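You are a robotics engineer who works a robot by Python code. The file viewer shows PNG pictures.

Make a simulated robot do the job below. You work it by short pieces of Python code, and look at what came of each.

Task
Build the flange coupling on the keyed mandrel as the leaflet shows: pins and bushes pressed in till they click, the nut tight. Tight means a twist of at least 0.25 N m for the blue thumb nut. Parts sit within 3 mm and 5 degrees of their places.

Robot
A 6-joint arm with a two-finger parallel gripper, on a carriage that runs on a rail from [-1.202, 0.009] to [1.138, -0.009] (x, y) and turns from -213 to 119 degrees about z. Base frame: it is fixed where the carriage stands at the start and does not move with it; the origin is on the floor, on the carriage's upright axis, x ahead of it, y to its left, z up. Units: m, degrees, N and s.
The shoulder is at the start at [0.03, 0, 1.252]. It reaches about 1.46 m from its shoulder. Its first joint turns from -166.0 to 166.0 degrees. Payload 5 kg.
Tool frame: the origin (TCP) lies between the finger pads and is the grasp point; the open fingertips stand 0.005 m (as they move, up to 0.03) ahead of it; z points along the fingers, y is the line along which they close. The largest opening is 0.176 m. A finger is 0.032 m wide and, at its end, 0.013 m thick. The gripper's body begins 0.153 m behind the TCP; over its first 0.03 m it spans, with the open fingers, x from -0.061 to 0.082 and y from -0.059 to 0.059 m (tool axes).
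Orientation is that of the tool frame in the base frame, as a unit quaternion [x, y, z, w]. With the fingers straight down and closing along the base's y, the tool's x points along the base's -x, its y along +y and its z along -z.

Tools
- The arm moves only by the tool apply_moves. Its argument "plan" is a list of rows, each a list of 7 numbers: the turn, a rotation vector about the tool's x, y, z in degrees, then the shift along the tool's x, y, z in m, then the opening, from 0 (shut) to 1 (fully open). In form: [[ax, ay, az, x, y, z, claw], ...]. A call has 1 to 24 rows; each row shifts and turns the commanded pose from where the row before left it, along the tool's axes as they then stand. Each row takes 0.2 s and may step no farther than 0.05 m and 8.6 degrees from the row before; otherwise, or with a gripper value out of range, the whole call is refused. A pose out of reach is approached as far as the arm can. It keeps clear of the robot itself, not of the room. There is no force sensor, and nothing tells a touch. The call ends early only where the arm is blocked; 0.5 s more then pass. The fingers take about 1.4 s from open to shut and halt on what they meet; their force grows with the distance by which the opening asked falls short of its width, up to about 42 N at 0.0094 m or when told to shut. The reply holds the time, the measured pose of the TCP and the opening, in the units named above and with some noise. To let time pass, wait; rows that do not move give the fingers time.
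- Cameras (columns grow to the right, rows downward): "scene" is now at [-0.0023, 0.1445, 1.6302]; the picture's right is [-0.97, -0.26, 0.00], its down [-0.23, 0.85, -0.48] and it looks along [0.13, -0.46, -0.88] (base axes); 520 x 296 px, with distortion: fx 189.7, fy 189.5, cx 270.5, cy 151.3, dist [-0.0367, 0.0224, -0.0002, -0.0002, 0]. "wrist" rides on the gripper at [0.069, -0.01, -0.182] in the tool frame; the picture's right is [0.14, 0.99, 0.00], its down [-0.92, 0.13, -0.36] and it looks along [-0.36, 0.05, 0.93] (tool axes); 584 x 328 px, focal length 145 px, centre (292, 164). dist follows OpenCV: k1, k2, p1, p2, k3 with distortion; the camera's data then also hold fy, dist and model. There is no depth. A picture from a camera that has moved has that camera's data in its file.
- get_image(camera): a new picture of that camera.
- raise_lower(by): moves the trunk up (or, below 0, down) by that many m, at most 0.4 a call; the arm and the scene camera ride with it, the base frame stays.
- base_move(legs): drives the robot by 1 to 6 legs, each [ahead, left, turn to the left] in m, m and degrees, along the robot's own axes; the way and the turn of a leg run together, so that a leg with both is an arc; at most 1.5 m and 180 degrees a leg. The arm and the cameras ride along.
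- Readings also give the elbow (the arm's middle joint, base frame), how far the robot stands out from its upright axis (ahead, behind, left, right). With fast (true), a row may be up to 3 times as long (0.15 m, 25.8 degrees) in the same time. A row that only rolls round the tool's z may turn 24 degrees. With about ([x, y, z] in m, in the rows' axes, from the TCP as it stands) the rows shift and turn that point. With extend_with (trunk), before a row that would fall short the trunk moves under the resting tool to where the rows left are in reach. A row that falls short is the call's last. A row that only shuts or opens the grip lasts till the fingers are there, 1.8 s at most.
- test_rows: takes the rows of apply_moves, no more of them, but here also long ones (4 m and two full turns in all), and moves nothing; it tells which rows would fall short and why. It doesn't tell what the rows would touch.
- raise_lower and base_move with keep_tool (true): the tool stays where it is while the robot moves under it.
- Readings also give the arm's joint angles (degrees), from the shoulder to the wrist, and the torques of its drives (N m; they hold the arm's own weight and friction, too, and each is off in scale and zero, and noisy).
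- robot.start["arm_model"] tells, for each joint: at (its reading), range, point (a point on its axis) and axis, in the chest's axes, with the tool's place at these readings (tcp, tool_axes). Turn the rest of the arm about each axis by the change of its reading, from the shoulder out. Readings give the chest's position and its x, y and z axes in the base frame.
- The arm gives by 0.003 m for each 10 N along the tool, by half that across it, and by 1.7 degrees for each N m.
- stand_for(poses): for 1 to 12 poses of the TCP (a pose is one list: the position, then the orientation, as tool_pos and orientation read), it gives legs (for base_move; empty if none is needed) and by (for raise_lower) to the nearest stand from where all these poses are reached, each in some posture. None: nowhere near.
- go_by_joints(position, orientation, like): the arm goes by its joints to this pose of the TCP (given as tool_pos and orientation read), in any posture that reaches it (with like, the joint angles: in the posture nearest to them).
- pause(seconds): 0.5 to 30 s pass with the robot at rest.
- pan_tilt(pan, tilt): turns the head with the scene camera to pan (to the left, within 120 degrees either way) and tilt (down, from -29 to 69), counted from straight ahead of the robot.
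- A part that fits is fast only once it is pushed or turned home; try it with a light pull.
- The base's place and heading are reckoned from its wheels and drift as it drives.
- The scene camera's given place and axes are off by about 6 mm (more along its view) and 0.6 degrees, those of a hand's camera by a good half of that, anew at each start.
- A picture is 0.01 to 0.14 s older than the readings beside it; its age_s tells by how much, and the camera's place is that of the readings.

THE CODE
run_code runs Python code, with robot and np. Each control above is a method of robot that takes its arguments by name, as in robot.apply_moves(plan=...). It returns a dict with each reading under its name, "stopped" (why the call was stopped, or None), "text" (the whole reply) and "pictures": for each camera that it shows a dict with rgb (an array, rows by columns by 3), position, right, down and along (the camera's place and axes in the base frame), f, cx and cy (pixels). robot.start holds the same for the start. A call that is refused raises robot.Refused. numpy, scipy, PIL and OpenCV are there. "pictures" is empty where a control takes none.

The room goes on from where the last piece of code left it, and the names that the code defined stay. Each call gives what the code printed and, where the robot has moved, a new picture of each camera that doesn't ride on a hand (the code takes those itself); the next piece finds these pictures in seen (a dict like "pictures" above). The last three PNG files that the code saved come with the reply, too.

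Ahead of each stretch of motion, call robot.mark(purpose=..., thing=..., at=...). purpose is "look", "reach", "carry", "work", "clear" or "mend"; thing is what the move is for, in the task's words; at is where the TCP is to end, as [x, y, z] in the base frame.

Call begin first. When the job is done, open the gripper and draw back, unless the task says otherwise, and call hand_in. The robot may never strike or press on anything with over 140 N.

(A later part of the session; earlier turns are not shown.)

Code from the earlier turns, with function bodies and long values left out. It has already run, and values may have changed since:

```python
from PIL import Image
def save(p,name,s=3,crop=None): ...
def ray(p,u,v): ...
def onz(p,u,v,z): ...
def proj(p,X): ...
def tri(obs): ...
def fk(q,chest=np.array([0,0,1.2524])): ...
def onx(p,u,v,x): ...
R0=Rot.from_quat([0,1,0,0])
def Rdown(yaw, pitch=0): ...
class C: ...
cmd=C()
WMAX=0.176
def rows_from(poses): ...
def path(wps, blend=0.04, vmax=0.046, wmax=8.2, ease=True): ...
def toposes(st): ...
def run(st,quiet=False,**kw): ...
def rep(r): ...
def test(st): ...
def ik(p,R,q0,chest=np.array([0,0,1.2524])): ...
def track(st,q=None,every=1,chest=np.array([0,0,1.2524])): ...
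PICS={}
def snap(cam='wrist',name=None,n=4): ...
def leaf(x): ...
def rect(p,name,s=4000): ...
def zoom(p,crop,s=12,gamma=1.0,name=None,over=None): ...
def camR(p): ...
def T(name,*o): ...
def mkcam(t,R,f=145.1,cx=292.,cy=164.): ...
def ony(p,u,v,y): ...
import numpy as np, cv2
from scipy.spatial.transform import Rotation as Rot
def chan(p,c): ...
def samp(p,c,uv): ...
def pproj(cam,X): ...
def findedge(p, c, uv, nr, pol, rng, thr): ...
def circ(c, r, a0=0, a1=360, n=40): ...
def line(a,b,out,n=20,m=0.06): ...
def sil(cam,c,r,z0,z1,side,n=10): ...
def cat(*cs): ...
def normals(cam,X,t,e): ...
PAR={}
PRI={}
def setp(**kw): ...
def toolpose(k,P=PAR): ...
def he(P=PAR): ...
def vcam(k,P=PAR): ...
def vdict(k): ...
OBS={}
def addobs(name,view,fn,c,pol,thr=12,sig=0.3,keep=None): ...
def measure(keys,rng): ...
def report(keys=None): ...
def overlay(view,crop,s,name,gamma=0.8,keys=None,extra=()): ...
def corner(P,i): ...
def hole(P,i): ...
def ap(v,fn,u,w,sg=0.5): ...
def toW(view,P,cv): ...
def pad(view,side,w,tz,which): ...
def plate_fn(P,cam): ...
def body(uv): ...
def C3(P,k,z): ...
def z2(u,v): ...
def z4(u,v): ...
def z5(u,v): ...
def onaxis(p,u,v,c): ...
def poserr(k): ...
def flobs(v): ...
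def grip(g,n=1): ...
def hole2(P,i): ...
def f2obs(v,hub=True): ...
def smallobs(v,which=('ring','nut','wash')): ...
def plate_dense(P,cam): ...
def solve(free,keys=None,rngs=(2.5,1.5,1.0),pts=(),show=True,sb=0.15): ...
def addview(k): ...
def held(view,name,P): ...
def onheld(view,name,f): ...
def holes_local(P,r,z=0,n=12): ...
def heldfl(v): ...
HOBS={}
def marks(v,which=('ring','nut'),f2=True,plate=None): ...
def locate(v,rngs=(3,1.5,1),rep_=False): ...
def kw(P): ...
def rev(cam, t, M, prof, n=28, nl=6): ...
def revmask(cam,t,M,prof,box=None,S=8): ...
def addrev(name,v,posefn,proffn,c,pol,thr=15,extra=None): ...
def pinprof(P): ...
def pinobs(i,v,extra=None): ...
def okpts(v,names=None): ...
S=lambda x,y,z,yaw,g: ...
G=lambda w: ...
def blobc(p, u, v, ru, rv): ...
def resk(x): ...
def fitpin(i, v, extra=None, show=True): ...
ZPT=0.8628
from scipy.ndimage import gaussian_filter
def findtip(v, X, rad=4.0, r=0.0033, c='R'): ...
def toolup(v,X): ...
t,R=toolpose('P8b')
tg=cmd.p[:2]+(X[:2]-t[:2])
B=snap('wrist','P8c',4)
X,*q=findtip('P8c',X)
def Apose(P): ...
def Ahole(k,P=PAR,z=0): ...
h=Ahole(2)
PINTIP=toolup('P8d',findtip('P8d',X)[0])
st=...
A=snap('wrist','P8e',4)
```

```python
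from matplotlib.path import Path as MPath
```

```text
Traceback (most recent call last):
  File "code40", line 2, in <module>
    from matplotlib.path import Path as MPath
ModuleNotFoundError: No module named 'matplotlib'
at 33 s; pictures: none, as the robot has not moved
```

```python
def gmask(w):
    e=(w-0.012)/2*145/0.2; e2=(w-0.012)/2*145/0.14
    poly=np.array([(278-e,141),(309+e,142),(310+e,149),(326+e*1.2,152),(326+e*1.2,167),(340+e2,172),(340+e2,188),(408+e2*.5,264),(584,290),(584,328),(0,328),(0,233),(178-e2*.5,244),(251-e2,180),(251-e2,163),(263-e*1.2,159),(263-e*1.2,147),(278-e,146)])
    def f(uv,X=None,cam=None): return np.array([cv2.pointPolygonTest(poly.astype(np.float32),(float(a),float(b)),False)<0 for a,b in uv])
    return f
INS=[]  # holes that hold a pin
def occl(cam,solids):
    fs=[revmask(cam,np.array(t),np.eye(3),prof,S=3) for t,prof in solids]
    def f(uv,m=1.0):
        o=np.zeros(len(uv),bool)
        for g in fs:
            for d in ((0,0),(m,0),(-m,0),(0,m),(0,-m)): o|=g(uv+np.array(d))
        return o
    return f
def Asolids():
    s=[([*PAR['m'],0],[(0.012,0.889),(0.012,0.937),(0.005,0.937),(0.005,0.963)])]
    for k in INS: s.append((Ahole(k),[(0.009,0),(0.009,0.004),(0.006,0.004),(0.006,0.033)]))
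    return s
def onA(f):
    def fn(P,cam):
        t,M=Apose(P); cv=f(P); return cv[0]@M.T+t,cv[1]@M.T,cv[2]@M.T
    return fn
def Aobs(v,w=0.012):
    gm=gmask(w); sol=Asolids()
    keep=lambda uv,X,cam:gm(uv)&~occl(cam,sol)(uv)
    addobs('Arim',v,onA(lambda P:circ([0,0,0],P['rf'][0],n=120)),'G',-1,25,keep=keep)
    addobs('Aholes',v,onA(lambda P:holes_local(P,P['rh'][0],n=14)),'G',1,25,keep=keep)
    return [('Arim',v),('Aholes',v)]
def statics(v,w=0.012,which=('ring',),f2=True):
    gm=gmask(w); marks(v,which,f2); sol=[([*PAR['m'],0],[(0.071,0.877),(0.071,0.89)])]+Asolids()
    hub=[([*PAR['f2'],0],[(0.026,0.83),(0.026,0.858)])]
    for k,o in OBS.items():
        if k[1]==v and not k[0].startswith('A'):
            so=sol+hub if k[0] in('f2holes','f2rim') else sol
            o['keep']=lambda uv,X,cam,so=so:gm(uv)&~occl(cam,so)(uv)
v='P8e'; statics(v); locate(v,rep_=True); ks=Aobs(v); solve(['A','zA','Ayaw','Atilt'],ks); report(ks)
def heldtip(v,prior):
    t,R=toolpose(v); X=t+(R*R0.inv()).apply(prior); Y,*q=findtip(v,X,3.0); return toolup(v,Y),q
tipo,q=heldtip(v,PINTIP); print(tipo,q); print('hole in tool-up mm',toolup(v,Ahole(2))*1000)
zoom(A,(225,50,345,180),10,0.8,'a.png',okpts(v)+A['okp'])
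```

```text
P8et [0.00123, -0.001, 0.00055] +- [0.00021, 0.0002, 0.00026]
P8er [-0.02382, 0.06145, 0.09036] +- [0.06606, 0.06166, 0.03415]
('f2rim', 'P8e') 48 / 60 mean 0.07 rms 0.18
('f2holes', 'P8e') 101 / 112 mean 0.01 rms 0.17
('f2bore', 'P8e') 20 / 20 mean -0.12 rms 0.22
('ringo', 'P8e') 29 / 40 mean -0.03 rms 0.21
('ringi', 'P8e') 20 / 20 mean -0.13 rms 0.28
P8e tool [ 0.3468 -0.3752  0.9454] -cmd mm [ 0.28 -0.24  0.36] rot [-0.22  0.24  0.1 ]
A [0.3659, -0.42314] +- [8e-05, 7e-05]
zA [0.8901] +- [0.00034]
Ayaw [22.26715] +- [0.08796]
Atilt [0.05211, -0.10343] +- [0.23382, 0.23649]
('Arim', 'P8e') 92 / 120 mean -0.17 rms 0.27
('Aholes', 'P8e') 87 / 112 mean 0.07 rms 0.20
[-0.0001  0.0001 -0.0037] [20, 0.16, 0.0033]
hole in tool-up mm [  0.4543   0.4412 -55.2609]
at 33 s; pictures: a.png
```

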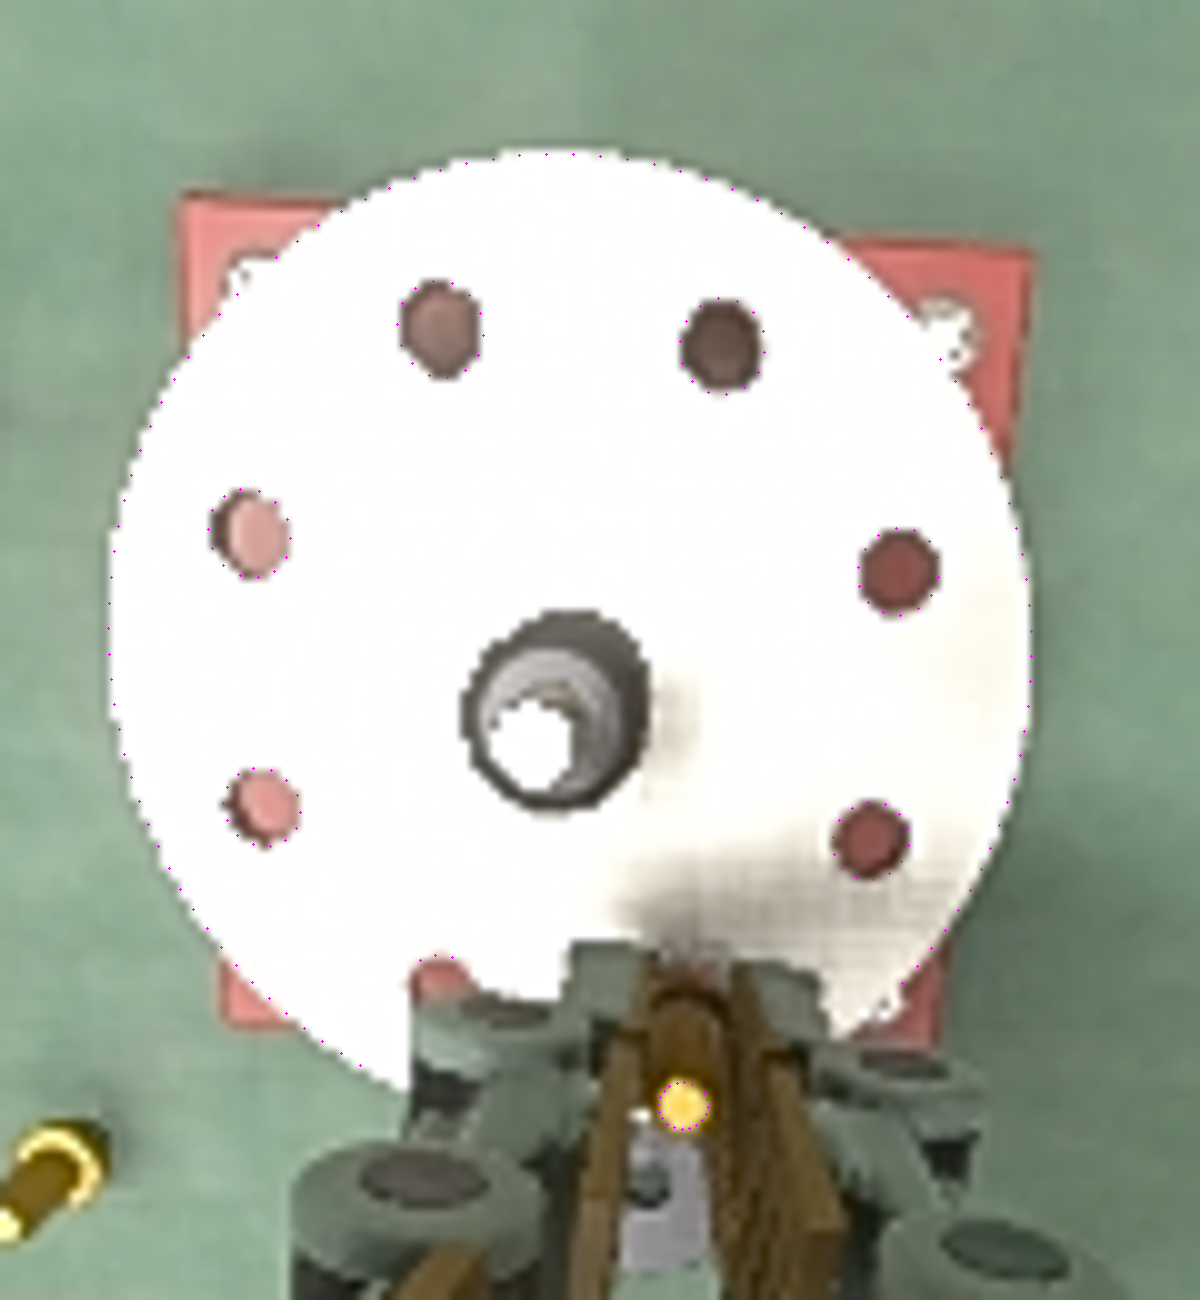

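```python
def up2w(v,o): return (toolpose(v)[1]*R0.inv()).apply(o)
d=up2w(v,toolup(v,Ahole(2))-tipo)[:2]; tg=cmd.p[:2]+d; print(d)
def relA(v,w=0.012,show=True):
    # view pose from the flange (held fixed), gives the tool's height over its face
    ks=Aobs(v,w); PRI[v+'t']=(np.zeros(3),0.002); solve([v+'t',v+'r'],ks,(2.5,1.2,1),show=False)
    if show: report(ks)
    for k in ks: HOBS[k]=OBS.pop(k)
def pinstate(v,k,prior):
    snap('wrist',v,4); addview(v); relA(v,show=False); tipo,q=heldtip(v,prior); ho=toolup(v,Ahole(k))
    print(v,'tool z',round(toolpose(v)[0][2],4),'hole in tool mm',np.round(ho*1000,2),'tip in tool',np.round(tipo*1000,2),q); return ho,tipo
run([S(*tg,z,cmd.yaw,0) for z in (0.942,0.939,0.936,0.933,0.930,0.9265)])
ho,tp=pinstate('P8f',2,PINTIP)
```

```text
[-0.0005  0.0004]
t 34.9 pos [0.345, -0.3737, 0.9285] err mm [-1.   0.9  2. ] rot err [ 0.    0.   -0.03] w 0.012 q [49.9, 17.2, 0.0, 135.7, 0.0, 27.2, -134.8] tq [1.33, -40.95, 0.87, -17.37, 0.0, -2.25, 0.19] chest 1.0527
P8f tool z 0.9292 hole in tool mm [  0.44  -0.28 -39.13] tip in tool [-0.77  0.15 -3.72] [20, 0.13, 0.0031]
at 35 s; pictures: scene
```

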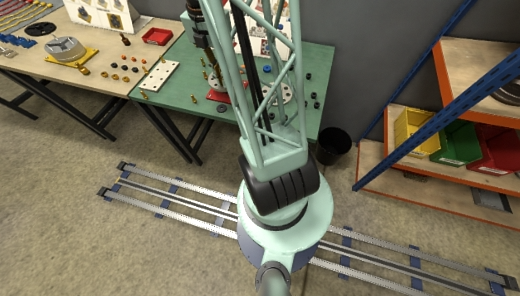

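```python
robot.mark(purpose='work',thing='pin',at=[float(tg[0]),float(tg[1]),0.9265])
run([S(*tg,z,cmd.yaw,0) for z in (0.923,0.919,0.915)])
ho,tp=pinstate('P8g',2,PINTIP); zoom(PICS['P8g'],(252,110,332,200),14,0.8,'a.png')
```

```text
t 36.0 pos [0.3448, -0.3722, 0.9264] err mm [-1.2  2.4 11.4] rot err [-0.33 -0.15 -0.11] w 0.012 q [49.8, 17.4, 0.0, 136.1, -0.1, 26.2, -134.6] tq [2.31, -25.83, 0.22, -13.38, -0.23, -3.85, 0.19] chest 1.0528
P8g tool z 0.9257 hole in tool mm [  0.1   -0.38 -35.56] tip in tool [ 0.48  0.31 -3.72] [20, 0.2, 0.0032]
at 36 s; pictures: scene, a.png
```

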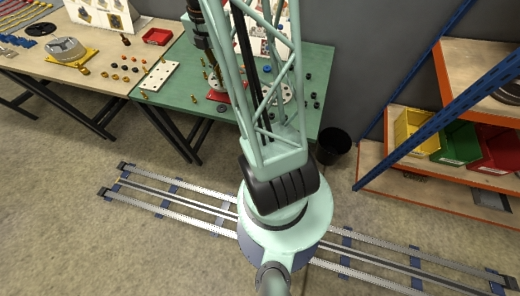

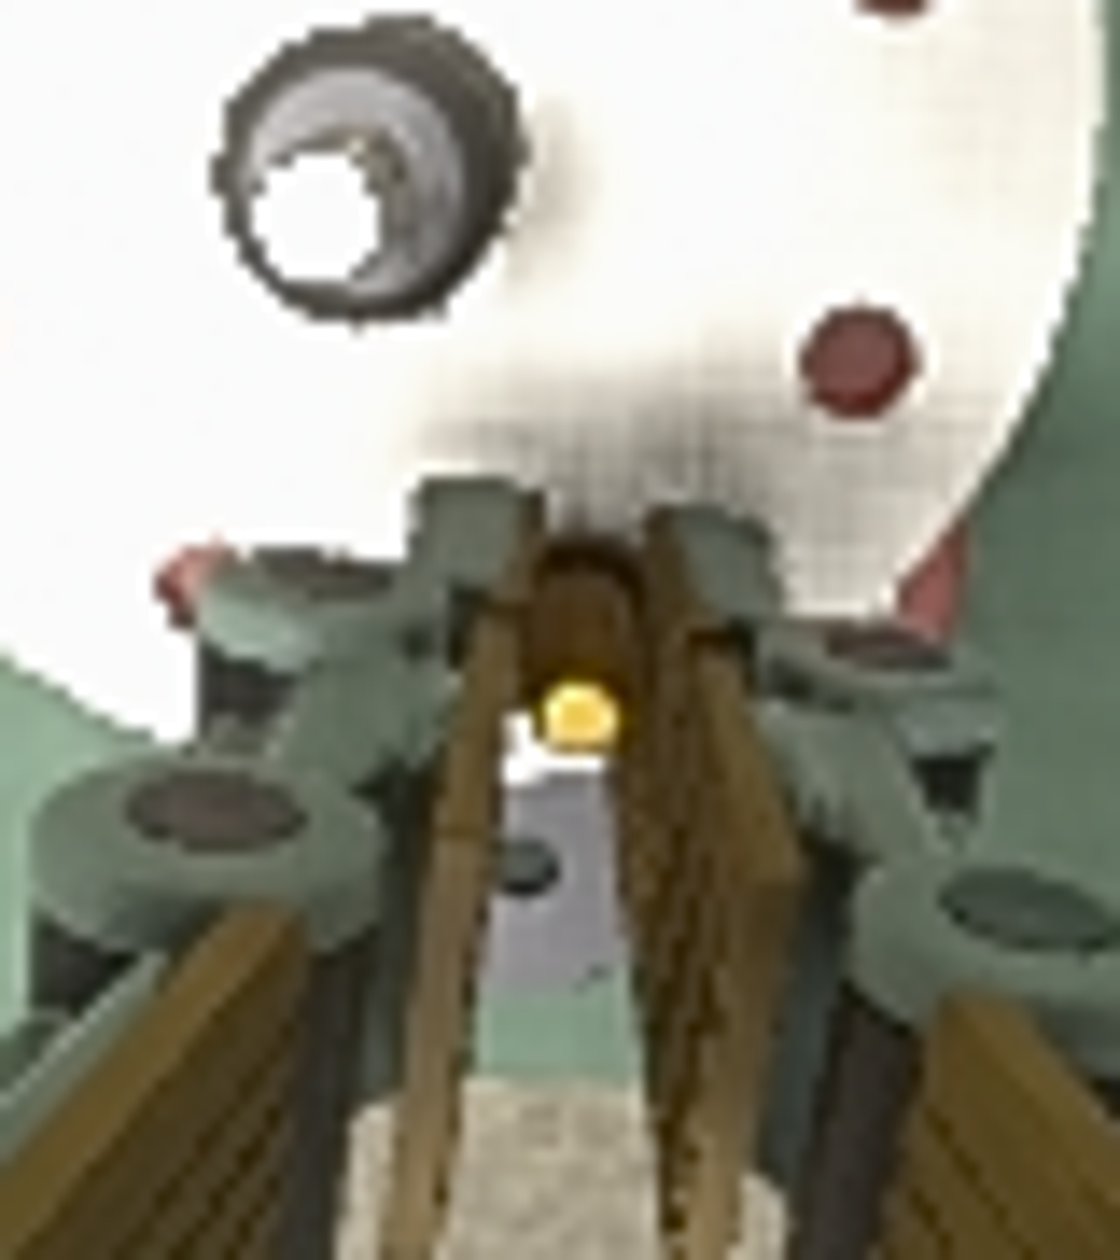

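```python
run([S(*tg,z,cmd.yaw,0) for z in (0.922,0.927,0.930)])
ho,tp=pinstate('P8h',2,PINTIP)
v='P8h'; PRI[v+'t']=(np.zeros(3),0.001); statics(v); locate(v); ks=Aobs(v); sv={k:PAR[k].copy() for k in ('A','zA','Ayaw','Atilt')}; PRI['Atilt']=(np.zeros(2),1.0); solve(['A','zA','Ayaw','Atilt'],ks); print(toolup(v,Ahole(2))*1000,Ahole(2)); PAR.update(sv); PRI['Atilt']=(np.zeros(2),0.3)
for k in [k for k in OBS if k[1]==v]: OBS.pop(k)
```

```text
t 36.9 pos [0.3447, -0.3746, 0.9269] err mm [-1.3  0.  -3.1] rot err [ 0.25  0.07 -0.19] w 0.012 q [49.9, 17.4, 0.0, 135.7, 0.1, 27.2, -135.0] tq [1.1, -49.58, 0.49, -20.97, -0.03, -2.32, 0.23] chest 1.0525
P8h tool z 0.9275 hole in tool mm [  0.12  -0.12 -37.41] tip in tool [ 0.48  0.31 -3.72] [20, 0.18, 0.0032]
P8ht [0.00195, -0.00146, 0.0008] +- [0.0002, 0.00019, 0.00027]
P8hr [-0.02309, 0.06264, 0.12868] +- [0.06617, 0.06289, 0.03631]
P8h tool [ 0.3461 -0.3756  0.9279] -cmd mm [ 0.08 -0.98 -2.12] rot [0.21 0.17 0.04]
A [0.36599, -0.42342] +- [0.0001, 8e-05]
zA [0.89043] +- [0.00031]
Ayaw [22.74847] +- [0.0868]
Atilt [0.09818, -0.22376] +- [0.29874, 0.32646]
[  0.0178   0.135  -37.4493] [ 0.3459 -0.3754  0.8904]
at 37 s; pictures: scene
```

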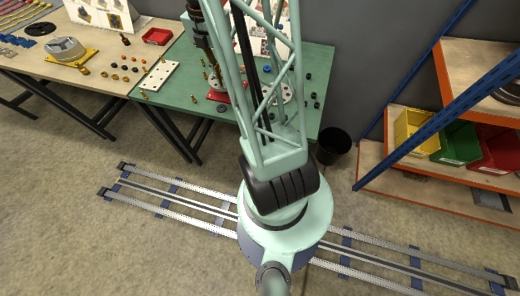

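```python
def fullA(v,w=0.012,which=('ring',),k=None,f2=True):
    PAR[v+'t']*=0; PRI[v+'t']=(np.zeros(3),0.0012); statics(v,w,which,f2); ks0=[q for q in OBS if q[1]==v]; solve([v+'t',v+'r'],ks0,(3,1.5,1),show=False)
    ks=Aobs(v,w); sv={q:PAR[q].copy() for q in ('A','zA','Ayaw','Atilt')}; PRI['Atilt']=(np.zeros(2),1.0); solve(['A','zA','Ayaw','Atilt'],ks,(2,1,1),show=False)
    print(v,'tool',toolpose(v)[0],'read',PICS[v]['read']['tool_pos'],'A',PAR['A'],PAR['zA'],PAR['Ayaw'],PAR['Atilt'],'' if k is None else ('hole',Ahole(k),toolup(v,Ahole(k))*1000)); PAR.update(sv); PRI['Atilt']=(np.zeros(2),0.3)
    for q in [q for q in OBS if q[1]==v]: HOBS[q]=OBS.pop(q)
for v in ('P8e','P8f','P8g','P8h'): fullA(v,k=2)
a=zoom(PICS['P8a'],(440,10,505,60),12,0.8); b=zoom(PICS['P8a'],(445,80,510,130),12,0.8); c=zoom(PICS['P8e'],(5,20,70,70),12,0.8); d=zoom(PICS['P8e'],(10,80,75,130),12,0.8)
Image.fromarray(np.vstack([np.hstack([a,b]),np.hstack([c,d])])).save('a.png')
Image.fromarray(np.hstack([zoom(PICS[v],(277,135,310,175),12,0.7) for v in ('P8e','P8f','P8g','P8h')])).save('b.png')
```

```text
P8e tool [ 0.3468 -0.3753  0.9454] read [0.3458, -0.3743, 0.9438] A [ 0.3659 -0.4232] [0.8901] [22.2736] [ 0.1237 -0.2757] ('hole', array([ 0.3461, -0.375 ,  0.8901]), array([  0.435 ,   0.4883, -55.2794]))
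P8f tool [ 0.3459 -0.3756  0.9295] read [0.345, -0.3737, 0.9285] A [ 0.366  -0.4232] [0.8903] [22.8544] [-0.2131 -0.1918] ('hole', array([ 0.3457, -0.3752,  0.8901]), array([  0.3476,   0.1013, -39.455 ]))
P8g tool [ 0.3456 -0.3748  0.9268] read [0.3448, -0.3722, 0.9264] A [ 0.3658 -0.4227] [0.8911] [22.8478] [-1.0692 -0.6795] ('hole', array([ 0.3456, -0.3748,  0.8899]), array([  0.1884,   0.1119, -36.8268]))
P8h tool [ 0.3461 -0.3756  0.9279] read [0.3447, -0.3746, 0.9269] A [ 0.366  -0.4235] [0.8904] [22.7422] [ 0.1046 -0.2201] ('hole', array([ 0.3459, -0.3754,  0.8905]), array([  0.0182,   0.1352, -37.4505]))
at 37 s; pictures: a.png, b.png
```

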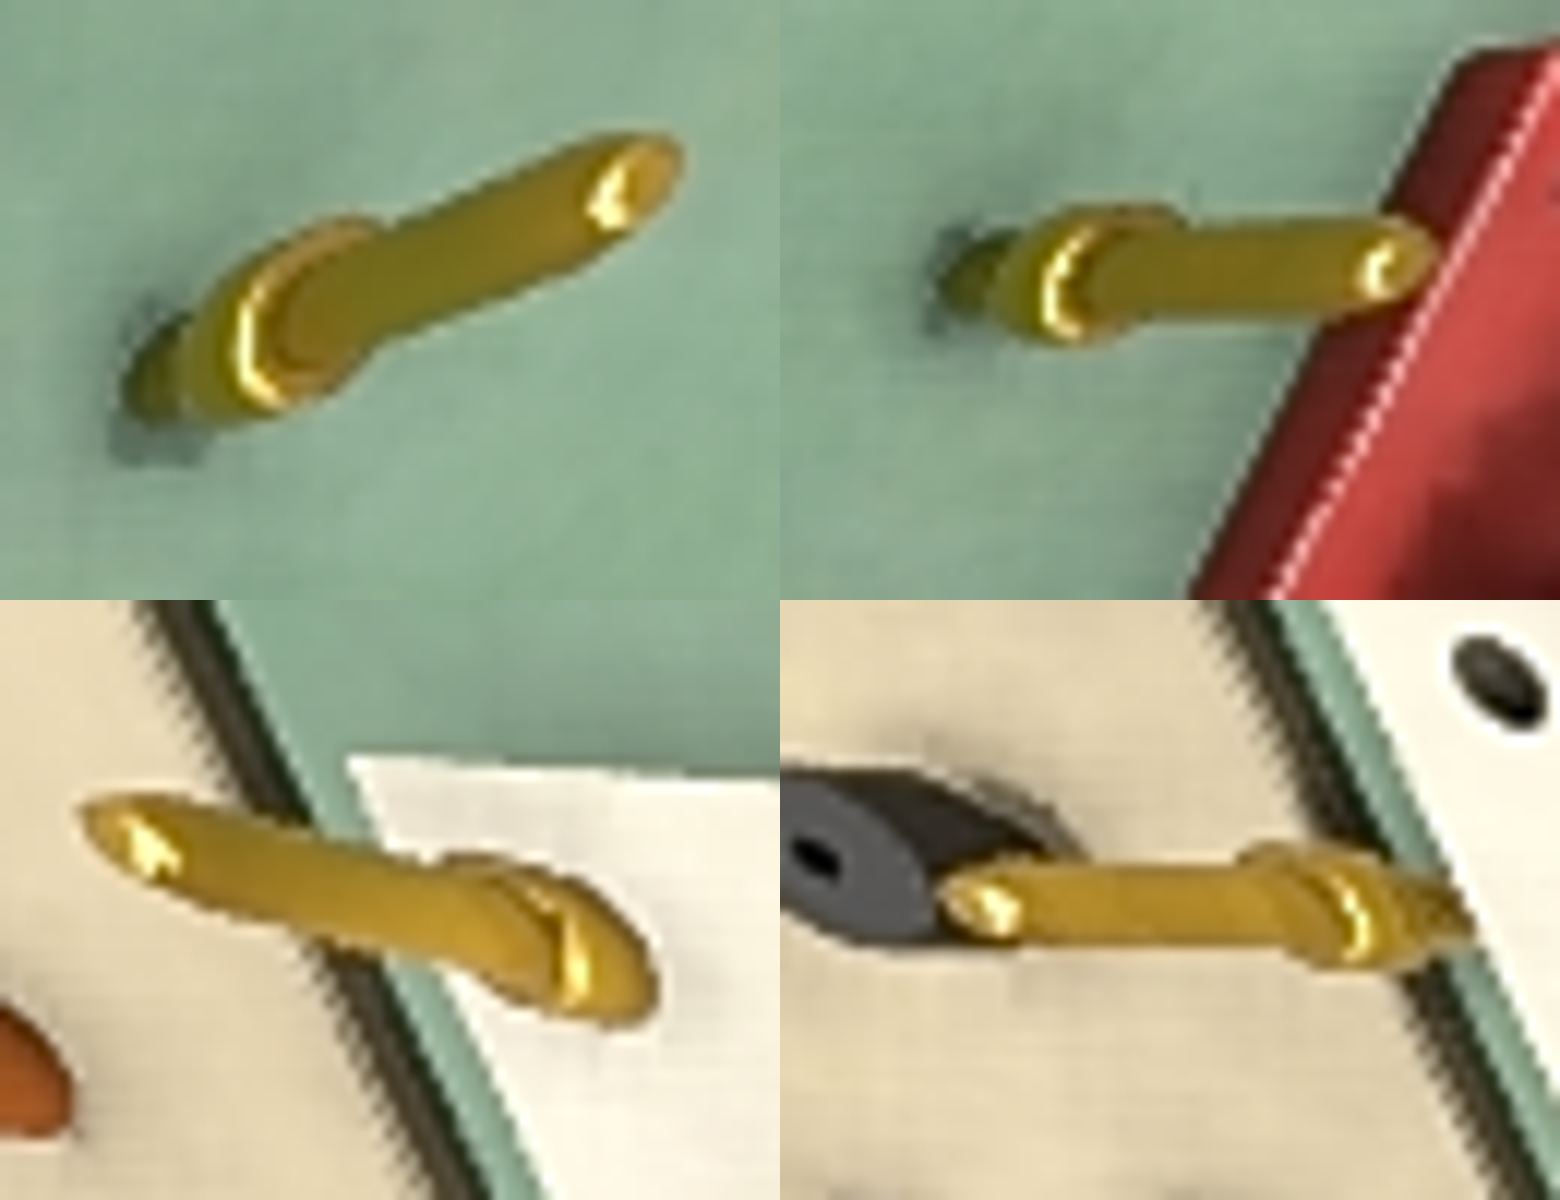

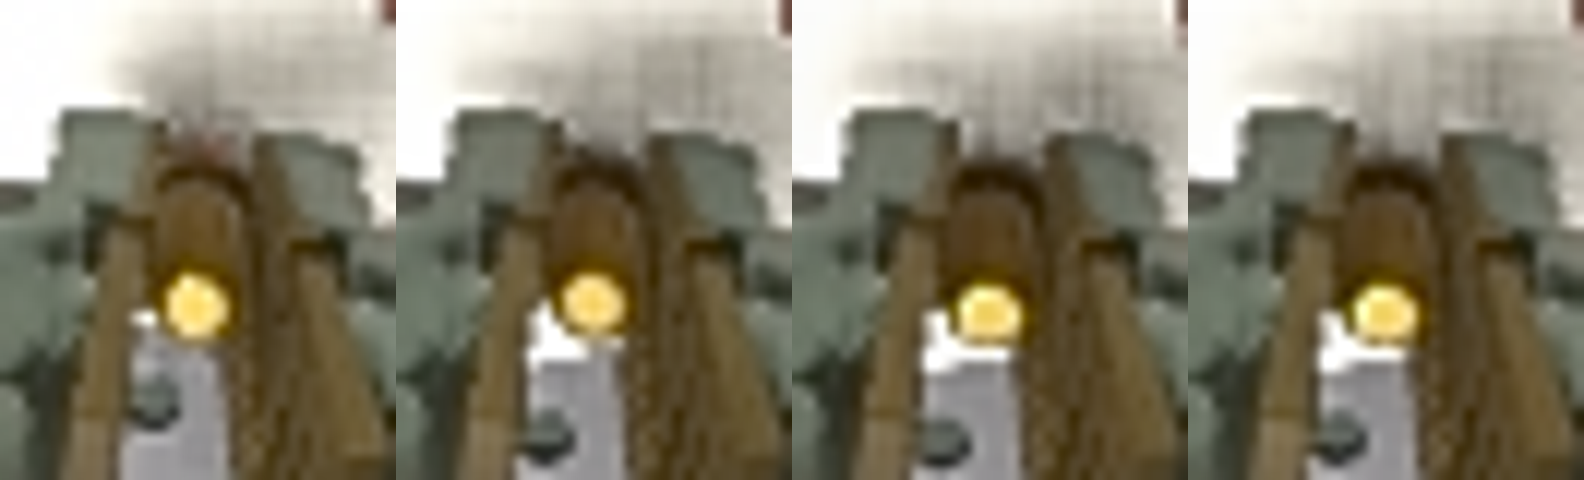

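```python
def tipz(w): return 0.0047+np.sqrt(0.1025**2-(w/2-0.02)**2)-0.0767
def gripcloud(w,heldc=None):
    tz=tipz(w); pts=[]
    for sd in (-1,1):
        for up_,th,hw in [(0,.013,.016),(.01,.014,.016),(.02,.015,.016),(.03,.018,.017),(.036,.028,.018),(.044,.031,.018),(.055,.03,.018),(.07,.03,.018),(.093,.033,.018)]:
            for xx in np.linspace(-hw,hw,5):
                for yy in np.linspace(0,th,4): pts.append([xx,sd*(w/2+yy),-(tz-up_)])
    if heldc:
        for r,z in heldc:
            for a in np.radians(np.arange(0,360,20)): pts.append([r*np.cos(a),r*np.sin(a),z])
    return np.array(pts)
LEFT={f'pin{i}' for i in range(1,8)}
def obstacles():
    o={'shaft':(*PAR['m'],0.012,0.937),'stud':(*PAR['m'],0.005,0.963),'flange':(*PAR['m'],0.07,0.890)}
    for k in INS: o[f'in{k}']=(*Ahole(k)[:2],0.006,0.923); o[f'inc{k}']=(*Ahole(k)[:2],0.009,0.895)
    for n_ in LEFT: o[n_]=(*PAR[n_][:2],0.009,0.864)
    o.update(EXTRA); return o
EXTRA={}
def clearance(st,w=None,heldc=None,skip=(),top=4,start=None):
    ob={k:v for k,v in obstacles().items() if k not in skip}; best={}
    prev=np.array([*cmd.p,cmd.yaw,0,cmd.g]) if start is None else start
    for j,s in enumerate(st):
        for f in np.linspace(0,1,7)[1:]:
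            q=prev+f*(s-prev); ww=w if w is not None else q[5]*WMAX
            X=q[:3]+Rot.from_euler('z',q[3],degrees=True).apply(gripcloud(ww,heldc))
            for k,(x,y,r,zt) in ob.items():
                dr=np.hypot(X[:,0]-x,X[:,1]-y)-r; dz=X[:,2]-zt
                d=np.where((dr>0)&(dz>0),np.hypot(dr,dz),np.maximum(dr,dz)).min()
                if k not in best or d<best[k][0]: best[k]=(d,j)
        prev=s
    b=sorted(best.items(),key=lambda kv:kv[1][0])[:top]; print(len(st),'rows; clearance mm',[(k,round(d*1000,1),j) for k,(d,j) in b]); return b[0][1][0]
INS.append(2)
WO=0.026
def release_and_go(nxt,yaw,via=(),zc=0.975,zh=0.905,thing='pin',wo=WO,zrel=None,wrel=0.024,zg=0.8655):
    x,y=cmd.p[:2]
    zrel=cmd.last['tool_pos'][2]+0.0005 if zrel is None else zrel
    st0=[S(x,y,zrel,cmd.yaw,G(wrel))]*2
    save_=cmd.p.copy(),cmd.g; cmd.p=np.array([x,y,zrel]); cmd.g=G(wrel)
    d=np.array(nxt)-(np.array(via[-1][:2]) if via else cmd.p[:2]); d/=np.linalg.norm(d)
    st=path([(x,y,zc+0.012,cmd.yaw,0,G(wrel)),*via,(*(np.array(nxt)-0.03*d),zh+0.04,yaw,0,G(wo)),(*nxt,zh,yaw,0,G(wo))],blend=0.025)
    cmd.p,cmd.g=save_
    return st0,st
p=PAR['pin5']; st0,st=release_and_go(p,60,via=[(0.42,-0.355,0.99,80,0,G(WO))]); clearance(st0+st,w=0.025)
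print(np.array(st)[:6].round(4))
```

```text
13 rows; clearance mm [('inc2', np.float64(4.0), 0), ('in2', np.float64(6.1), 3), ('flange', np.float64(7.2), 0), ('pin5', np.float64(11.3), 12)]
[[ 0.346  -0.3746  0.9521 85.      0.      0.1364]
 [ 0.3643 -0.3698  0.9873 83.7619  0.      0.1392]
 [ 0.4076 -0.3583  0.9892 80.817   0.      0.1456]
 [ 0.4507 -0.3468  0.9844 77.5243  0.      0.1477]
 [ 0.4933 -0.3353  0.9767 74.0794  0.      0.1477]
 [ 0.536  -0.3239  0.9689 70.6345  0.      0.1477]]
at 37 s; pictures: none, as the robot has not moved
```

```python
def path2(wps,start=None,wmax=8.2,acc=0.018):
    # wps: (x,y,z,yaw,g,vmax of the stretch that ends here,blend at this point); speed changes are limited per row
    s0=np.array([*cmd.p,cmd.yaw,0,cmd.g]) if start is None else np.array(start,float)
    P=[s0]+[S(*w[:5]) for w in wps]; V=[w[5] for w in wps]; Bl=[w[6] for w in wps]
    pts=[P[0]]; vs=[V[0]]
    def add(a,b,v):
        for t in np.linspace(0,1,31)[1:]: pts.append(a+t*(b-a)); vs.append(v)
    cur=P[0]
    for i in range(1,len(P)-1):
        a,b,c=P[i-1],P[i],P[i+1]
        fa=min(0.5 if i>1 else 0.9,Bl[i-1]/max(np.linalg.norm(b[:3]-a[:3]),1e-6)); fc=min(0.5 if i<len(P)-2 else 0.9,Bl[i-1]/max(np.linalg.norm(c[:3]-b[:3]),1e-6))
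        s,e=b+(a-b)*fa,b+(c-b)*fc; add(cur,s,V[i-1])
        for t in np.linspace(0,1,21)[1:]: pts.append((1-t)**2*s+2*t*(1-t)*b+t*t*e); vs.append(V[i-1]+(V[i]-V[i-1])*t)
        cur=e
    add(cur,P[-1],V[-1]); pts=np.array(pts); vs=np.array(vs)
    dl=np.maximum(np.linalg.norm(np.diff(pts[:,:3],axis=0),axis=1),np.abs(np.diff(pts[:,3]))/wmax*0.047)+1e-9
    v=vs.copy(); v[0]=min(v[0],0.008); v[-1]=min(v[-1],0.004)
    for i in range(1,len(v)): v[i]=min(v[i],np.sqrt(v[i-1]**2+2*acc*dl[i-1]))
    for i in range(len(v)-2,-1,-1): v[i]=min(v[i],np.sqrt(v[i+1]**2+2*acc*dl[i]))
    tt=np.r_[0,np.cumsum(dl/((v[1:]+v[:-1])/2))]; n=int(np.ceil(tt[-1]))
    return [np.array([np.interp(x,tt,pts[:,k]) for k in range(6)]) for x in np.arange(1,n+1)/n*tt[-1]]
VF=0.047
def to_pin(i,yaw,zc=0.985,via=(),wo=WO,go=True):
    x,y=cmd.p[:2]; p=PAR[f'pin{i}']; zrel=0.928; g=G(0.024)
    st0=[S(x,y,zrel,cmd.yaw,g)]*2
    d=p-(np.array(via[-1][:2]) if via else cmd.p[:2]); L=np.linalg.norm(d); d/=L
    w1=np.array([x,y])+d*min(0.09,L*0.45)
    mids=[(*q[:3],q[3],G(wo),VF,0.04) for q in via] if via else [(*w1,zc,cmd.yaw+(yaw-cmd.yaw)*0.3,G(wo),VF,0.04)]
    st=path2([(x,y,zc,cmd.yaw,g,0.025,0.018),*mids,(*p,0.94,yaw,G(wo),VF,0.03),(*p,0.905,yaw,G(wo),0.03,0)],start=st0[-1])
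    c=clearance(st0+st,w=0.025,top=5)
    if not go: print(np.array(st).round(3)); return
    robot.mark(purpose='clear',thing='pin',at=[float(x),float(y),zc]); run(st0,quiet=True)
    robot.mark(purpose='reach',thing='pin',at=[float(p[0]),float(p[1]),0.8655]); run(st)
def pick_pin(i,rad=4.0):
    v=f'P{i}a'; snap('wrist',v,3); addview(v); X,*q=findtip(v,[*PAR[f'pin{i}'],ZPT],rad); o=toolup(v,X); print('hover',np.round(o*1000,1),q,np.round((X[:2]-PAR[f'pin{i}'])*1000,1))
    assert q[0]>=17 and np.hypot(*o[:2])<0.005
    tg=cmd.p[:2]+(X[:2]-toolpose(v)[0][:2])
    run(path2([(*tg,0.892,cmd.yaw,cmd.g,0.02,0.006),(*tg,0.8655,cmd.yaw,cmd.g,0.02,0)]))
    v=f'P{i}b'; B=snap('wrist',v,3); addview(v); X,*q=findtip(v,X); o=toolup(v,X); print('down',np.round(o*1000,1),q)
    zoom(B,(252,110,332,200),8,0.8,'a.png',B['okp']); return o
to_pin(5,60); o5=pick_pin(5)
```

```text
14 rows; clearance mm [('inc2', np.float64(4.3), 0), ('in2', np.float64(6.3), 0), ('flange', np.float64(7.8), 0), ('pin5', np.float64(11.3), 13), ('shaft', np.float64(16.7), 0)]
t 40.5 pos [0.6943, -0.2821, 0.9065] err mm [-2.4 -1.4  1.5] rot err [-0.02  0.26  0.26] w 0.0255 q [22.9, 32.8, 0.0, 107.8, -0.1, 39.5, -83.0] tq [1.05, -71.16, 1.51, -19.41, 0.34, -0.8, 0.39] chest 1.0527
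hover [  2.2   0.2 -43.2] [20, 0.15, 0.0031] [-1.1  1.6]
t 41.5 pos [0.6968, -0.278, 0.8666] err mm [-0.7  0.7  1.1] rot err [0.   0.   0.16] w 0.0255 q [22.7, 35.4, 0.0, 109.2, 0.1, 35.4, -83.0] tq [0.76, -73.06, 0.45, -18.47, 0.26, -0.97, 0.21] chest 1.0527
down [-0.3 -0.1 -3.7] [20, 0.13, 0.0032]
at 41 s; pictures: scene, a.png
```

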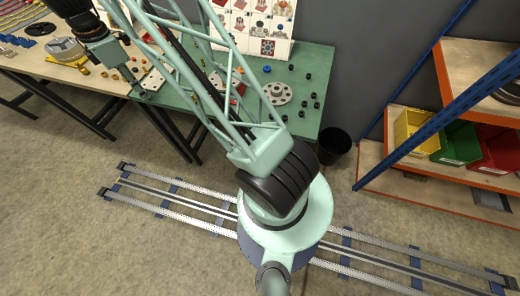

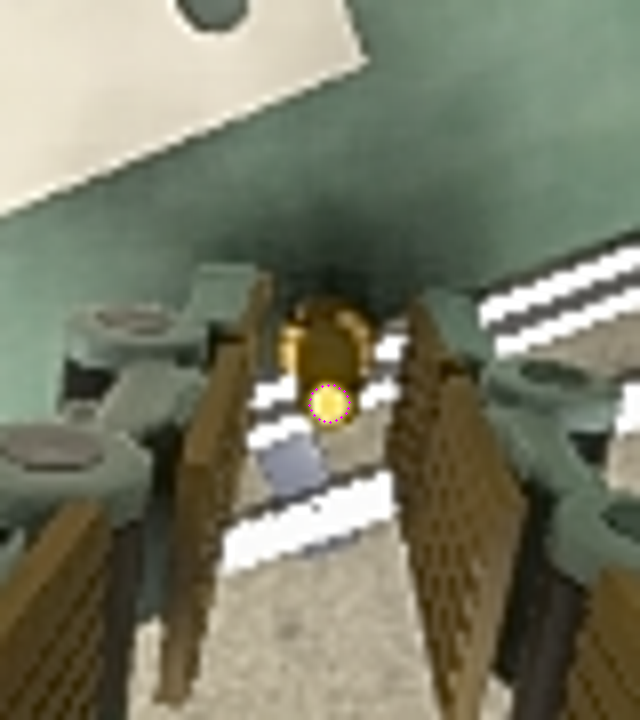

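```python
PINC=[(0.006,-0.0487),(0.009,-0.037),(0.009,-0.033)]
def carry_pin(i,k,yaw,zc=0.99,via=(),go=True):
    h=Ahole(k); x,y=cmd.p[:2]; st0=[S(x,y,cmd.p[2],cmd.yaw,0)]
    d=h[:2]-cmd.p[:2]; L=np.linalg.norm(d); d/=L
    mids=[(*q[:3],q[3],0,VF,0.04) for q in via] if via else [(*(h[:2]-d*min(0.11,L*0.6)),zc,yaw+(cmd.yaw-yaw)*0.2,0,VF,0.05)]
    st=path2([(x,y,0.925,cmd.yaw,0,0.03,0.03),*mids,(*h[:2],zc,yaw,0,VF,0.018),(*h[:2],0.945,yaw,0,0.025,0)],start=st0[-1])
    c=clearance(st,w=0.012,heldc=PINC,skip=(f'pin{i}',),top=5,start=st0[-1]); clearance([S(*h[:2],0.9265,yaw,0)],w=0.020,skip=(f'pin{i}','flange'),start=st[-1])
    if not go: print(np.array(st).round(3)); return
    assert c>0.004
    run(st0); LEFT.discard(f'pin{i}'); assert 0.0105<cmd.last['gripper_width']<0.0135
    robot.mark(purpose='carry',thing='pin',at=[float(h[0]),float(h[1]),0.927]); run(st)
setp(ztp=0.0335); PRI['ztp']=(np.array([0.0335]),0.001)
def Atips(v,w=0.012):
    gm=gmask(w); ins=list(INS)
    if not ins: return []
    sol=Asolids()[:1]
    addobs('Atips',v,onA(lambda P:cat(*[circ([P['rb'][0]*np.cos(np.radians(45*k)),P['rb'][0]*np.sin(np.radians(45*k)),P['ztp'][0]],0.0033,n=14) for k in ins])),'R',-1,15,keep=lambda uv,X,cam:gm(uv)&~occl(cam,sol)(uv))
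    return [('Atips',v)]
def aim_pin(i,k,prior,v=None,new=True):
    v=v or f'P{i}c'
    if new: snap('wrist',v,4); addview(v)
    PRI[v+'t']=(np.zeros(3),0.0015); PAR['Atilt']*=0; PAR['zA'][:]=0.8901; PAR['A'][:]=[0.3659,-0.4232]
    ks=Aobs(v); solve([v+'t',v+'r','Ayaw'],ks,(2.5,1.2,1),show=False); report(ks)
    tipo,q=heldtip(v,prior); ho=toolup(v,Ahole(k)); print('Ayaw',PAR['Ayaw'],'hole',np.round(ho*1000,2),'tip',np.round(tipo*1000,2),q,'view corr',np.round(PAR[v+'t']*1000,1))
    ex=[]
    for j in INS:
        if gmask(0.012)(pproj(vcam(v),Ahole(j,z=0.0335))[None])[0]:
            okp=PICS[v]['okp']; X,*q2=findtip(v,Ahole(j,z=0.0335),2.5); print('  pin in',j,'tip off mm',np.round((X-Ahole(j,z=0.0335))[:2]*1000,2),q2); ex+=PICS[v]['okp']; PICS[v]['okp']=okp
    zoom(PICS[v],(205,45,375,200),7,0.8,'b.png',okpts(v)+PICS[v]['okp']+ex)
    for q_ in ks: HOBS[q_]=OBS.pop(q_)
    return up2w(v,ho-tipo)[:2],ho,tipo
carry_pin(5,1,32); d,ho,tipo=aim_pin(5,1,o5)
```

```text
12 rows; clearance mm [('flange', np.float64(6.3), 11), ('in2', np.float64(11.8), 11), ('shaft', np.float64(15.9), 11), ('stud', np.float64(19.6), 11), ('inc2', np.float64(22.3), 11)]
1 rows; clearance mm [('inc2', np.float64(8.9), 0), ('in2', np.float64(11.3), 0), ('shaft', np.float64(12.4), 0), ('stud', np.float64(19.4), 0)]
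t 42.2 pos [0.6968, -0.2781, 0.8665] err mm [-0.7  0.6  1. ] rot err [0.   0.   0.16] w 0.0119 q [22.7, 35.4, 0.0, 109.2, 0.1, 35.4, -83.0] tq [0.57, -73.04, 0.93, -19.47, 0.31, -0.91, 0.13] chest 1.0527
t 45.1 pos [0.3849, -0.3746, 0.9468] err mm [-1.1  0.5  1.8] rot err [0.  0.  0.3] w 0.0119 q [46.6, 17.2, 0.0, 131.8, 0.2, 31.0, -78.9] tq [0.76, -45.85, 0.15, -17.03, 0.23, -0.79, 0.09] chest 1.0527
('Arim', 'P5c') 92 / 120 mean -0.17 rms 0.24
('Aholes', 'P5c') 70 / 112 mean 0.14 rms 0.25
Ayaw [22.6684] hole [  0.92  -0.12 -57.57] tip [ 3.18 -2.77 -3.67] [7, 0.19, 0.0029] view corr [-0.4 -1.5  1.1]
  pin in 2 tip off mm [0.18 0.49] [20, 0.11, 0.0031]
at 45 s; pictures: scene, b.png
```

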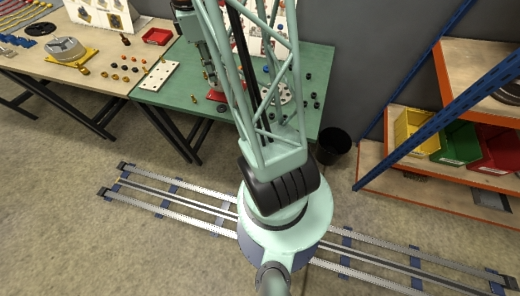

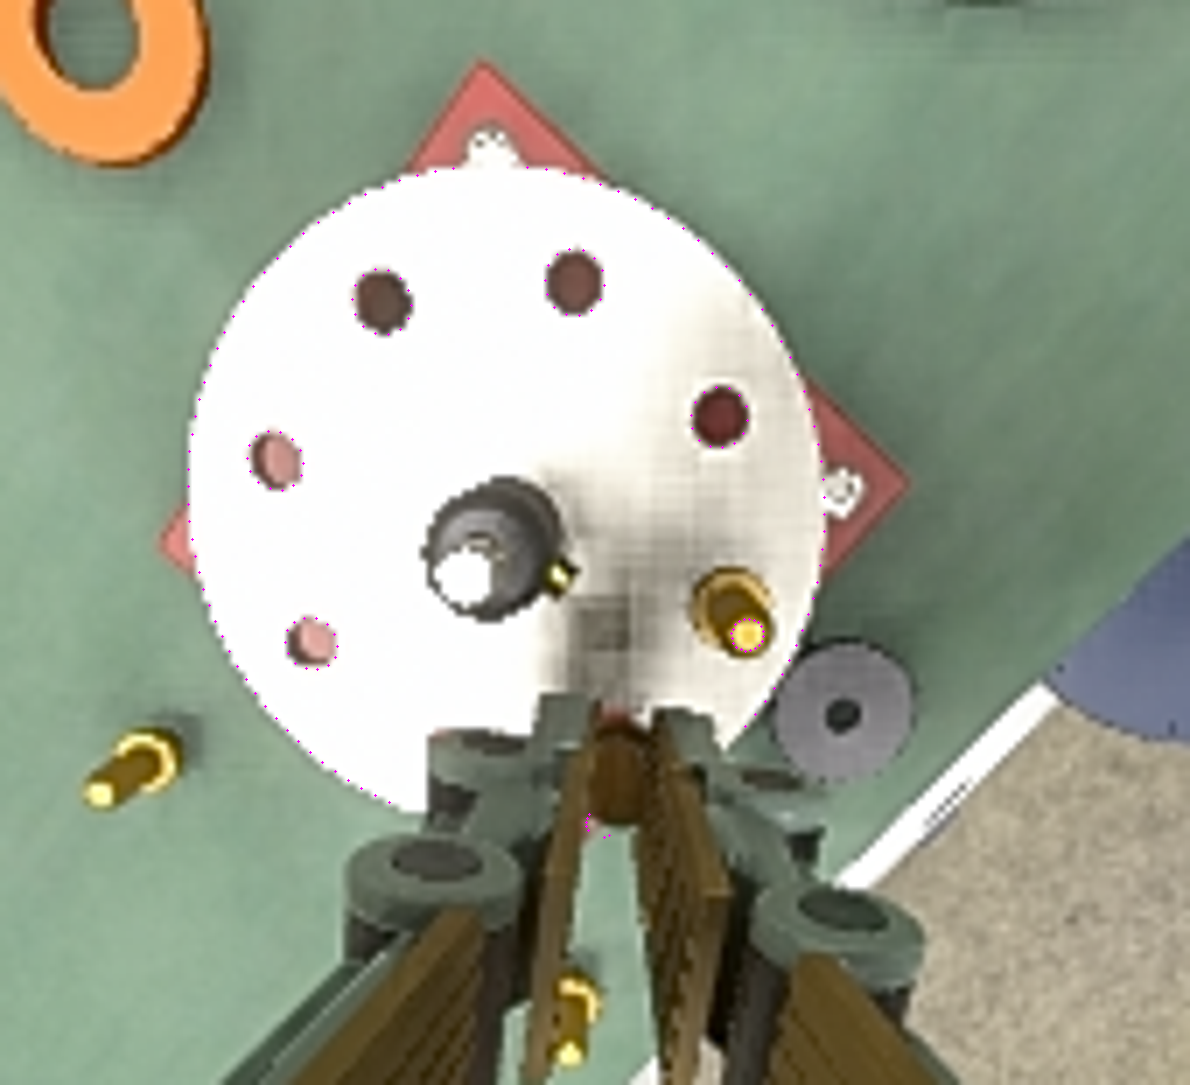

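```python
def heldtip(v,prior):
    t,R=toolpose(v); X=t+(R*R0.inv()).apply(prior); pr=np.array([prior[0],0.0001,prior[2]])
    try:
        Y,*q=findtip(v,X,3.0); o=toolup(v,Y)
        if q[0]>=18 and q[1]<0.25 and np.linalg.norm(o-pr)<0.002: return o,q
    except Exception as e: q=str(e); OBS.pop(('_tip',v),None)
    PICS[v]['okp']=[]; return pr,('prior',q)
def depthA(v,k):
    # tool over the hole, with the flange free to tilt
    PRI[v+'t']=(np.zeros(3),0.0015); sv={q:PAR[q].copy() for q in ('A','zA','Ayaw','Atilt')}; PRI['Atilt']=(np.zeros(2),0.8)
    ks=Aobs(v); solve([v+'t',v+'r','Ayaw','Atilt'],ks,(2.5,1.2,1),show=False); ho=toolup(v,Ahole(k)); tl=PAR['Atilt'].copy(); ya=PAR['Ayaw'].copy(); PAR.update(sv); PAR['Ayaw']=ya; PRI['Atilt']=(np.zeros(2),0.3)
    for q in ks: HOBS[q]=OBS.pop(q)
    return ho,tl
def seat_pin(i,k,d,tipo,ho):
    tg=cmd.p[:2]+d; zoff=(-ho[2]+0.8901)-cmd.p[2]   # true height minus aim, at the hover
    zs=0.8901-tipo[2]+0.0335-zoff*0.5; print('seat aim',round(zs,4))
    z0=cmd.p[2]; run([S(*tg,z,cmd.yaw,0) for z in np.r_[z0-0.002,np.linspace(zs+0.0125,zs,4)]])
    if cmd.last['tool_pos'][2]-zs>0.006: print('NOT IN'); return False
    robot.mark(purpose='work',thing='pin',at=[float(tg[0]),float(tg[1]),float(zs)])
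    run([S(*tg,z,cmd.yaw,0) for z in (zs-0.004,zs-0.008,zs-0.0115)])
    v=f'P{i}d'; snap('wrist',v,2); addview(v); h1,t1=depthA(v,k)
    run([S(*tg,z,cmd.yaw,0) for z in (zs-0.004,zs+0.001,zs+0.0035)])
    v=f'P{i}e'; snap('wrist',v,2); addview(v); h2,t2=depthA(v,k)
    print('press: top over face',round((tipo[2]-h1[2])*1000,2),np.round(h1*1000,1),t1,' pull:',round((tipo[2]-h2[2])*1000,2),np.round(h2*1000,1),t2,heldtip(v,tipo))
    INS.append(k); return True
tipo,_=heldtip('P5c',o5); d=up2w('P5c',ho-tipo)[:2]; print(d); seat_pin(5,1,d,tipo,ho)
```

```text
[0.0012 0.0005]
seat aim 0.9259
t 46.4 pos [0.3868, -0.3737, 0.929] err mm [-0.4  0.9  3.1] rot err [ 0.09 -0.33  0.05] w 0.0119 q [46.6, 18.8, 0.0, 132.7, 0.7, 28.4, -79.3] tq [0.73, -42.96, -0.77, -14.68, -0.17, -0.47, 0.19] chest 1.0527
t 47.2 pos [0.3877, -0.3735, 0.9267] err mm [ 0.5  1.1 12.3] rot err [-0.16 -0.28  0.27] w 0.0119 q [46.4, 19.0, 0.0, 132.8, 0.2, 27.9, -78.7] tq [4.58, -25.13, 0.06, -10.14, -0.48, -1.2, 0.25] chest 1.0532
t 48.1 pos [0.3865, -0.3743, 0.9288] err mm [-0.7  0.3 -0.6] rot err [ 0.46 -0.35  0.05] w 0.0119 q [46.8, 18.9, 0.0, 132.6, 1.1, 28.6, -79.9] tq [2.8, -52.77, 1.07, -19.29, -0.48, -1.31, 0.28] chest 1.0528
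press: top over face 33.35 [ -0.6   0.  -37. ] [-0.8417 -0.1636]  pull: 33.84 [ -0.6   0.  -37.5] [ 0.2972 -0.3907] (array([-0.0003,  0.0001, -0.0037]), ('prior', [12, 0.22, 0.0036]))
at 48 s; pictures: scene
```

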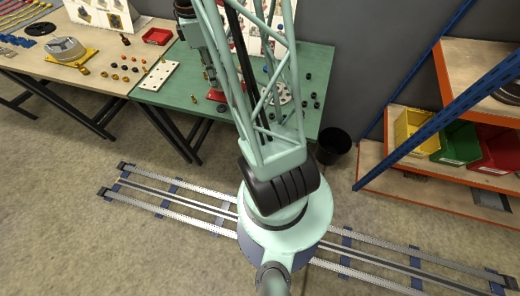

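```python
WO=0.026; ZREL=[0.926]
def to_pin(i,yaw,zc=0.985,via=(),wo=WO,go=True):
    x,y=cmd.p[:2]; p=PAR[f'pin{i}']; zrel=ZREL[0]; g=G(0.020)
    st0=[S(x,y,zrel,cmd.yaw,0),S(x,y,zrel,cmd.yaw,g)]
    d=p-(np.array(via[-1][:2]) if via else cmd.p[:2]); L=np.linalg.norm(d); d/=L
    w1=np.array([x,y])+d*min(0.09,L*0.45)
    mids=[(*q[:3],q[3],G(wo),VF,0.04) for q in via] if via else [(*w1,zc,cmd.yaw+(yaw-cmd.yaw)*0.3,G(wo),VF,0.04)]
    st=path2([(x,y,zc,cmd.yaw,g,0.025,0.018),*mids,(*p,0.94,yaw,G(wo),VF,0.03),(*p,0.905,yaw,G(wo),0.03,0)],start=st0[-1])
    c=clearance(st,w=None,top=5,start=st0[-1])
    if not go: print(np.array(st).round(3)); return
    assert c>0.002
    robot.mark(purpose='clear',thing='pin',at=[float(x),float(y),zc]); run(st0,quiet=True)
    robot.mark(purpose='reach',thing='pin',at=[float(p[0]),float(p[1]),0.8655]); run(st)
def seat_pin(i,k,d,tipo,ho):
    tg=cmd.p[:2]+d; zoff=(-ho[2]+0.8901)-cmd.p[2]
    zs=0.8901-tipo[2]+0.0335-zoff*0.5; print('seat aim',round(zs,4))
    z0=cmd.p[2]; run([S(*tg,z,cmd.yaw,0) for z in np.r_[z0-0.002,np.linspace(zs+0.0125,zs,4)]])
    if cmd.last['tool_pos'][2]-zs>0.006: print('NOT IN'); return False
    robot.mark(purpose='work',thing='pin',at=[float(tg[0]),float(tg[1]),float(zs)])
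    run([S(*tg,z,cmd.yaw,0) for z in (zs-0.004,zs-0.008,zs-0.0115)]); zp=cmd.last['tool_pos'][2]
    v=f'P{i}d'; snap('wrist',v,2); addview(v); h1,t1=depthA(v,k)
    run([S(*tg,z,cmd.yaw,0) for z in (zs-0.004,zs+0.001,zp+0.0035)]); ZREL[0]=zp-0.001
    v=f'P{i}e'; snap('wrist',v,2); addview(v); h2,t2=depthA(v,k)
    print('press: top over face',round((tipo[2]-h1[2])*1000,2),np.round(h1*1000,1),t1,' pull:',round((tipo[2]-h2[2])*1000,2),np.round(h2*1000,1),t2,heldtip(v,tipo))
    INS.append(k); return True
to_pin(4,5); o4=pick_pin(4)
assert abs(o4[1])<0.0022
carry_pin(4,0,-13,zc=0.975); d,ho,tipo=aim_pin(4,0,o4); print(d)
```

```text
8 rows; clearance mm [('inc1', np.float64(3.6), 0), ('in1', np.float64(3.8), 0), ('flange', np.float64(8.5), 0), ('inc2', np.float64(10.8), 0), ('pin4', np.float64(11.5), 7)]
t 50.7 pos [0.4756, -0.317, 0.9067] err mm [-1.2  0.1  1.7] rot err [-0.12  0.22 -0.19] w 0.0254 q [35.2, 22.4, 0.0, 130.1, -0.5, 27.5, -39.6] tq [0.78, -53.42, 0.85, -17.22, 0.26, -0.76, 0.19] chest 1.053
hover [  1.6  -0.5 -43.8] [20, 0.09, 0.0031] [0.4 0.1]
t 51.8 pos [0.4769, -0.3183, 0.8673] err mm [-1.4 -0.8  1.8] rot err [-0.11 -0.    0.04] w 0.0254 q [35.3, 26.0, 0.0, 131.2, -0.3, 22.7, -39.9] tq [0.74, -55.4, 0.15, -14.55, 0.26, -0.86, 0.27] chest 1.053
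down [-0.6  1.6 -4.5] [20, 0.14, 0.0031]
7 rows; clearance mm [('flange', np.float64(6.3), 6), ('in1', np.float64(11.9), 6), ('shaft', np.float64(15.8), 6), ('stud', np.float64(19.5), 6), ('inc1', np.float64(22.3), 6)]
1 rows; clearance mm [('inc1', np.float64(9.0), 0), ('in1', np.float64(11.3), 0), ('shaft', np.float64(12.3), 0), ('stud', np.float64(19.3), 0)]
t 52.5 pos [0.477, -0.3184, 0.8672] err mm [-1.3 -0.9  1.7] rot err [-0.23 -0.01  0.04] w 0.012 q [35.3, 26.0, 0.0, 131.3, -0.3, 22.6, -39.9] tq [0.55, -56.32, 0.41, -15.92, 0.37, -0.85, 0.3] chest 1.053
t 54.4 pos [0.4143, -0.403, 0.9478] err mm [0.3 0.3 2.8] rot err [ 0.07 -0.35 -0.1 ] w 0.0 q [46.6, 19.7, 0.0, 127.1, 0.6, 33.1, -34.0] tq [1.34, -50.03, -0.53, -18.52, 0.63, -0.94, 0.07] chest 1.053
('Arim', 'P4c') 95 / 120 mean -0.07 rms 0.21
('Aholes', 'P4c') 56 / 112 mean 0.05 rms 0.20
Ayaw [22.2275] hole [  0.07  -1.12 -57.19] tip [-0.65  0.1  -4.52] ('prior', [10, 0.26, 0.0036]) view corr [-1.2  0.2 -0.3]
  pin in 2 tip off mm [-0.01  0.59] [20, 0.05, 0.0032]
  pin in 1 tip off mm [0.11 0.61] [20, 0.14, 0.0031]
[ 0.0007 -0.0013]
at 54 s; pictures: scene, a.png, b.png
```

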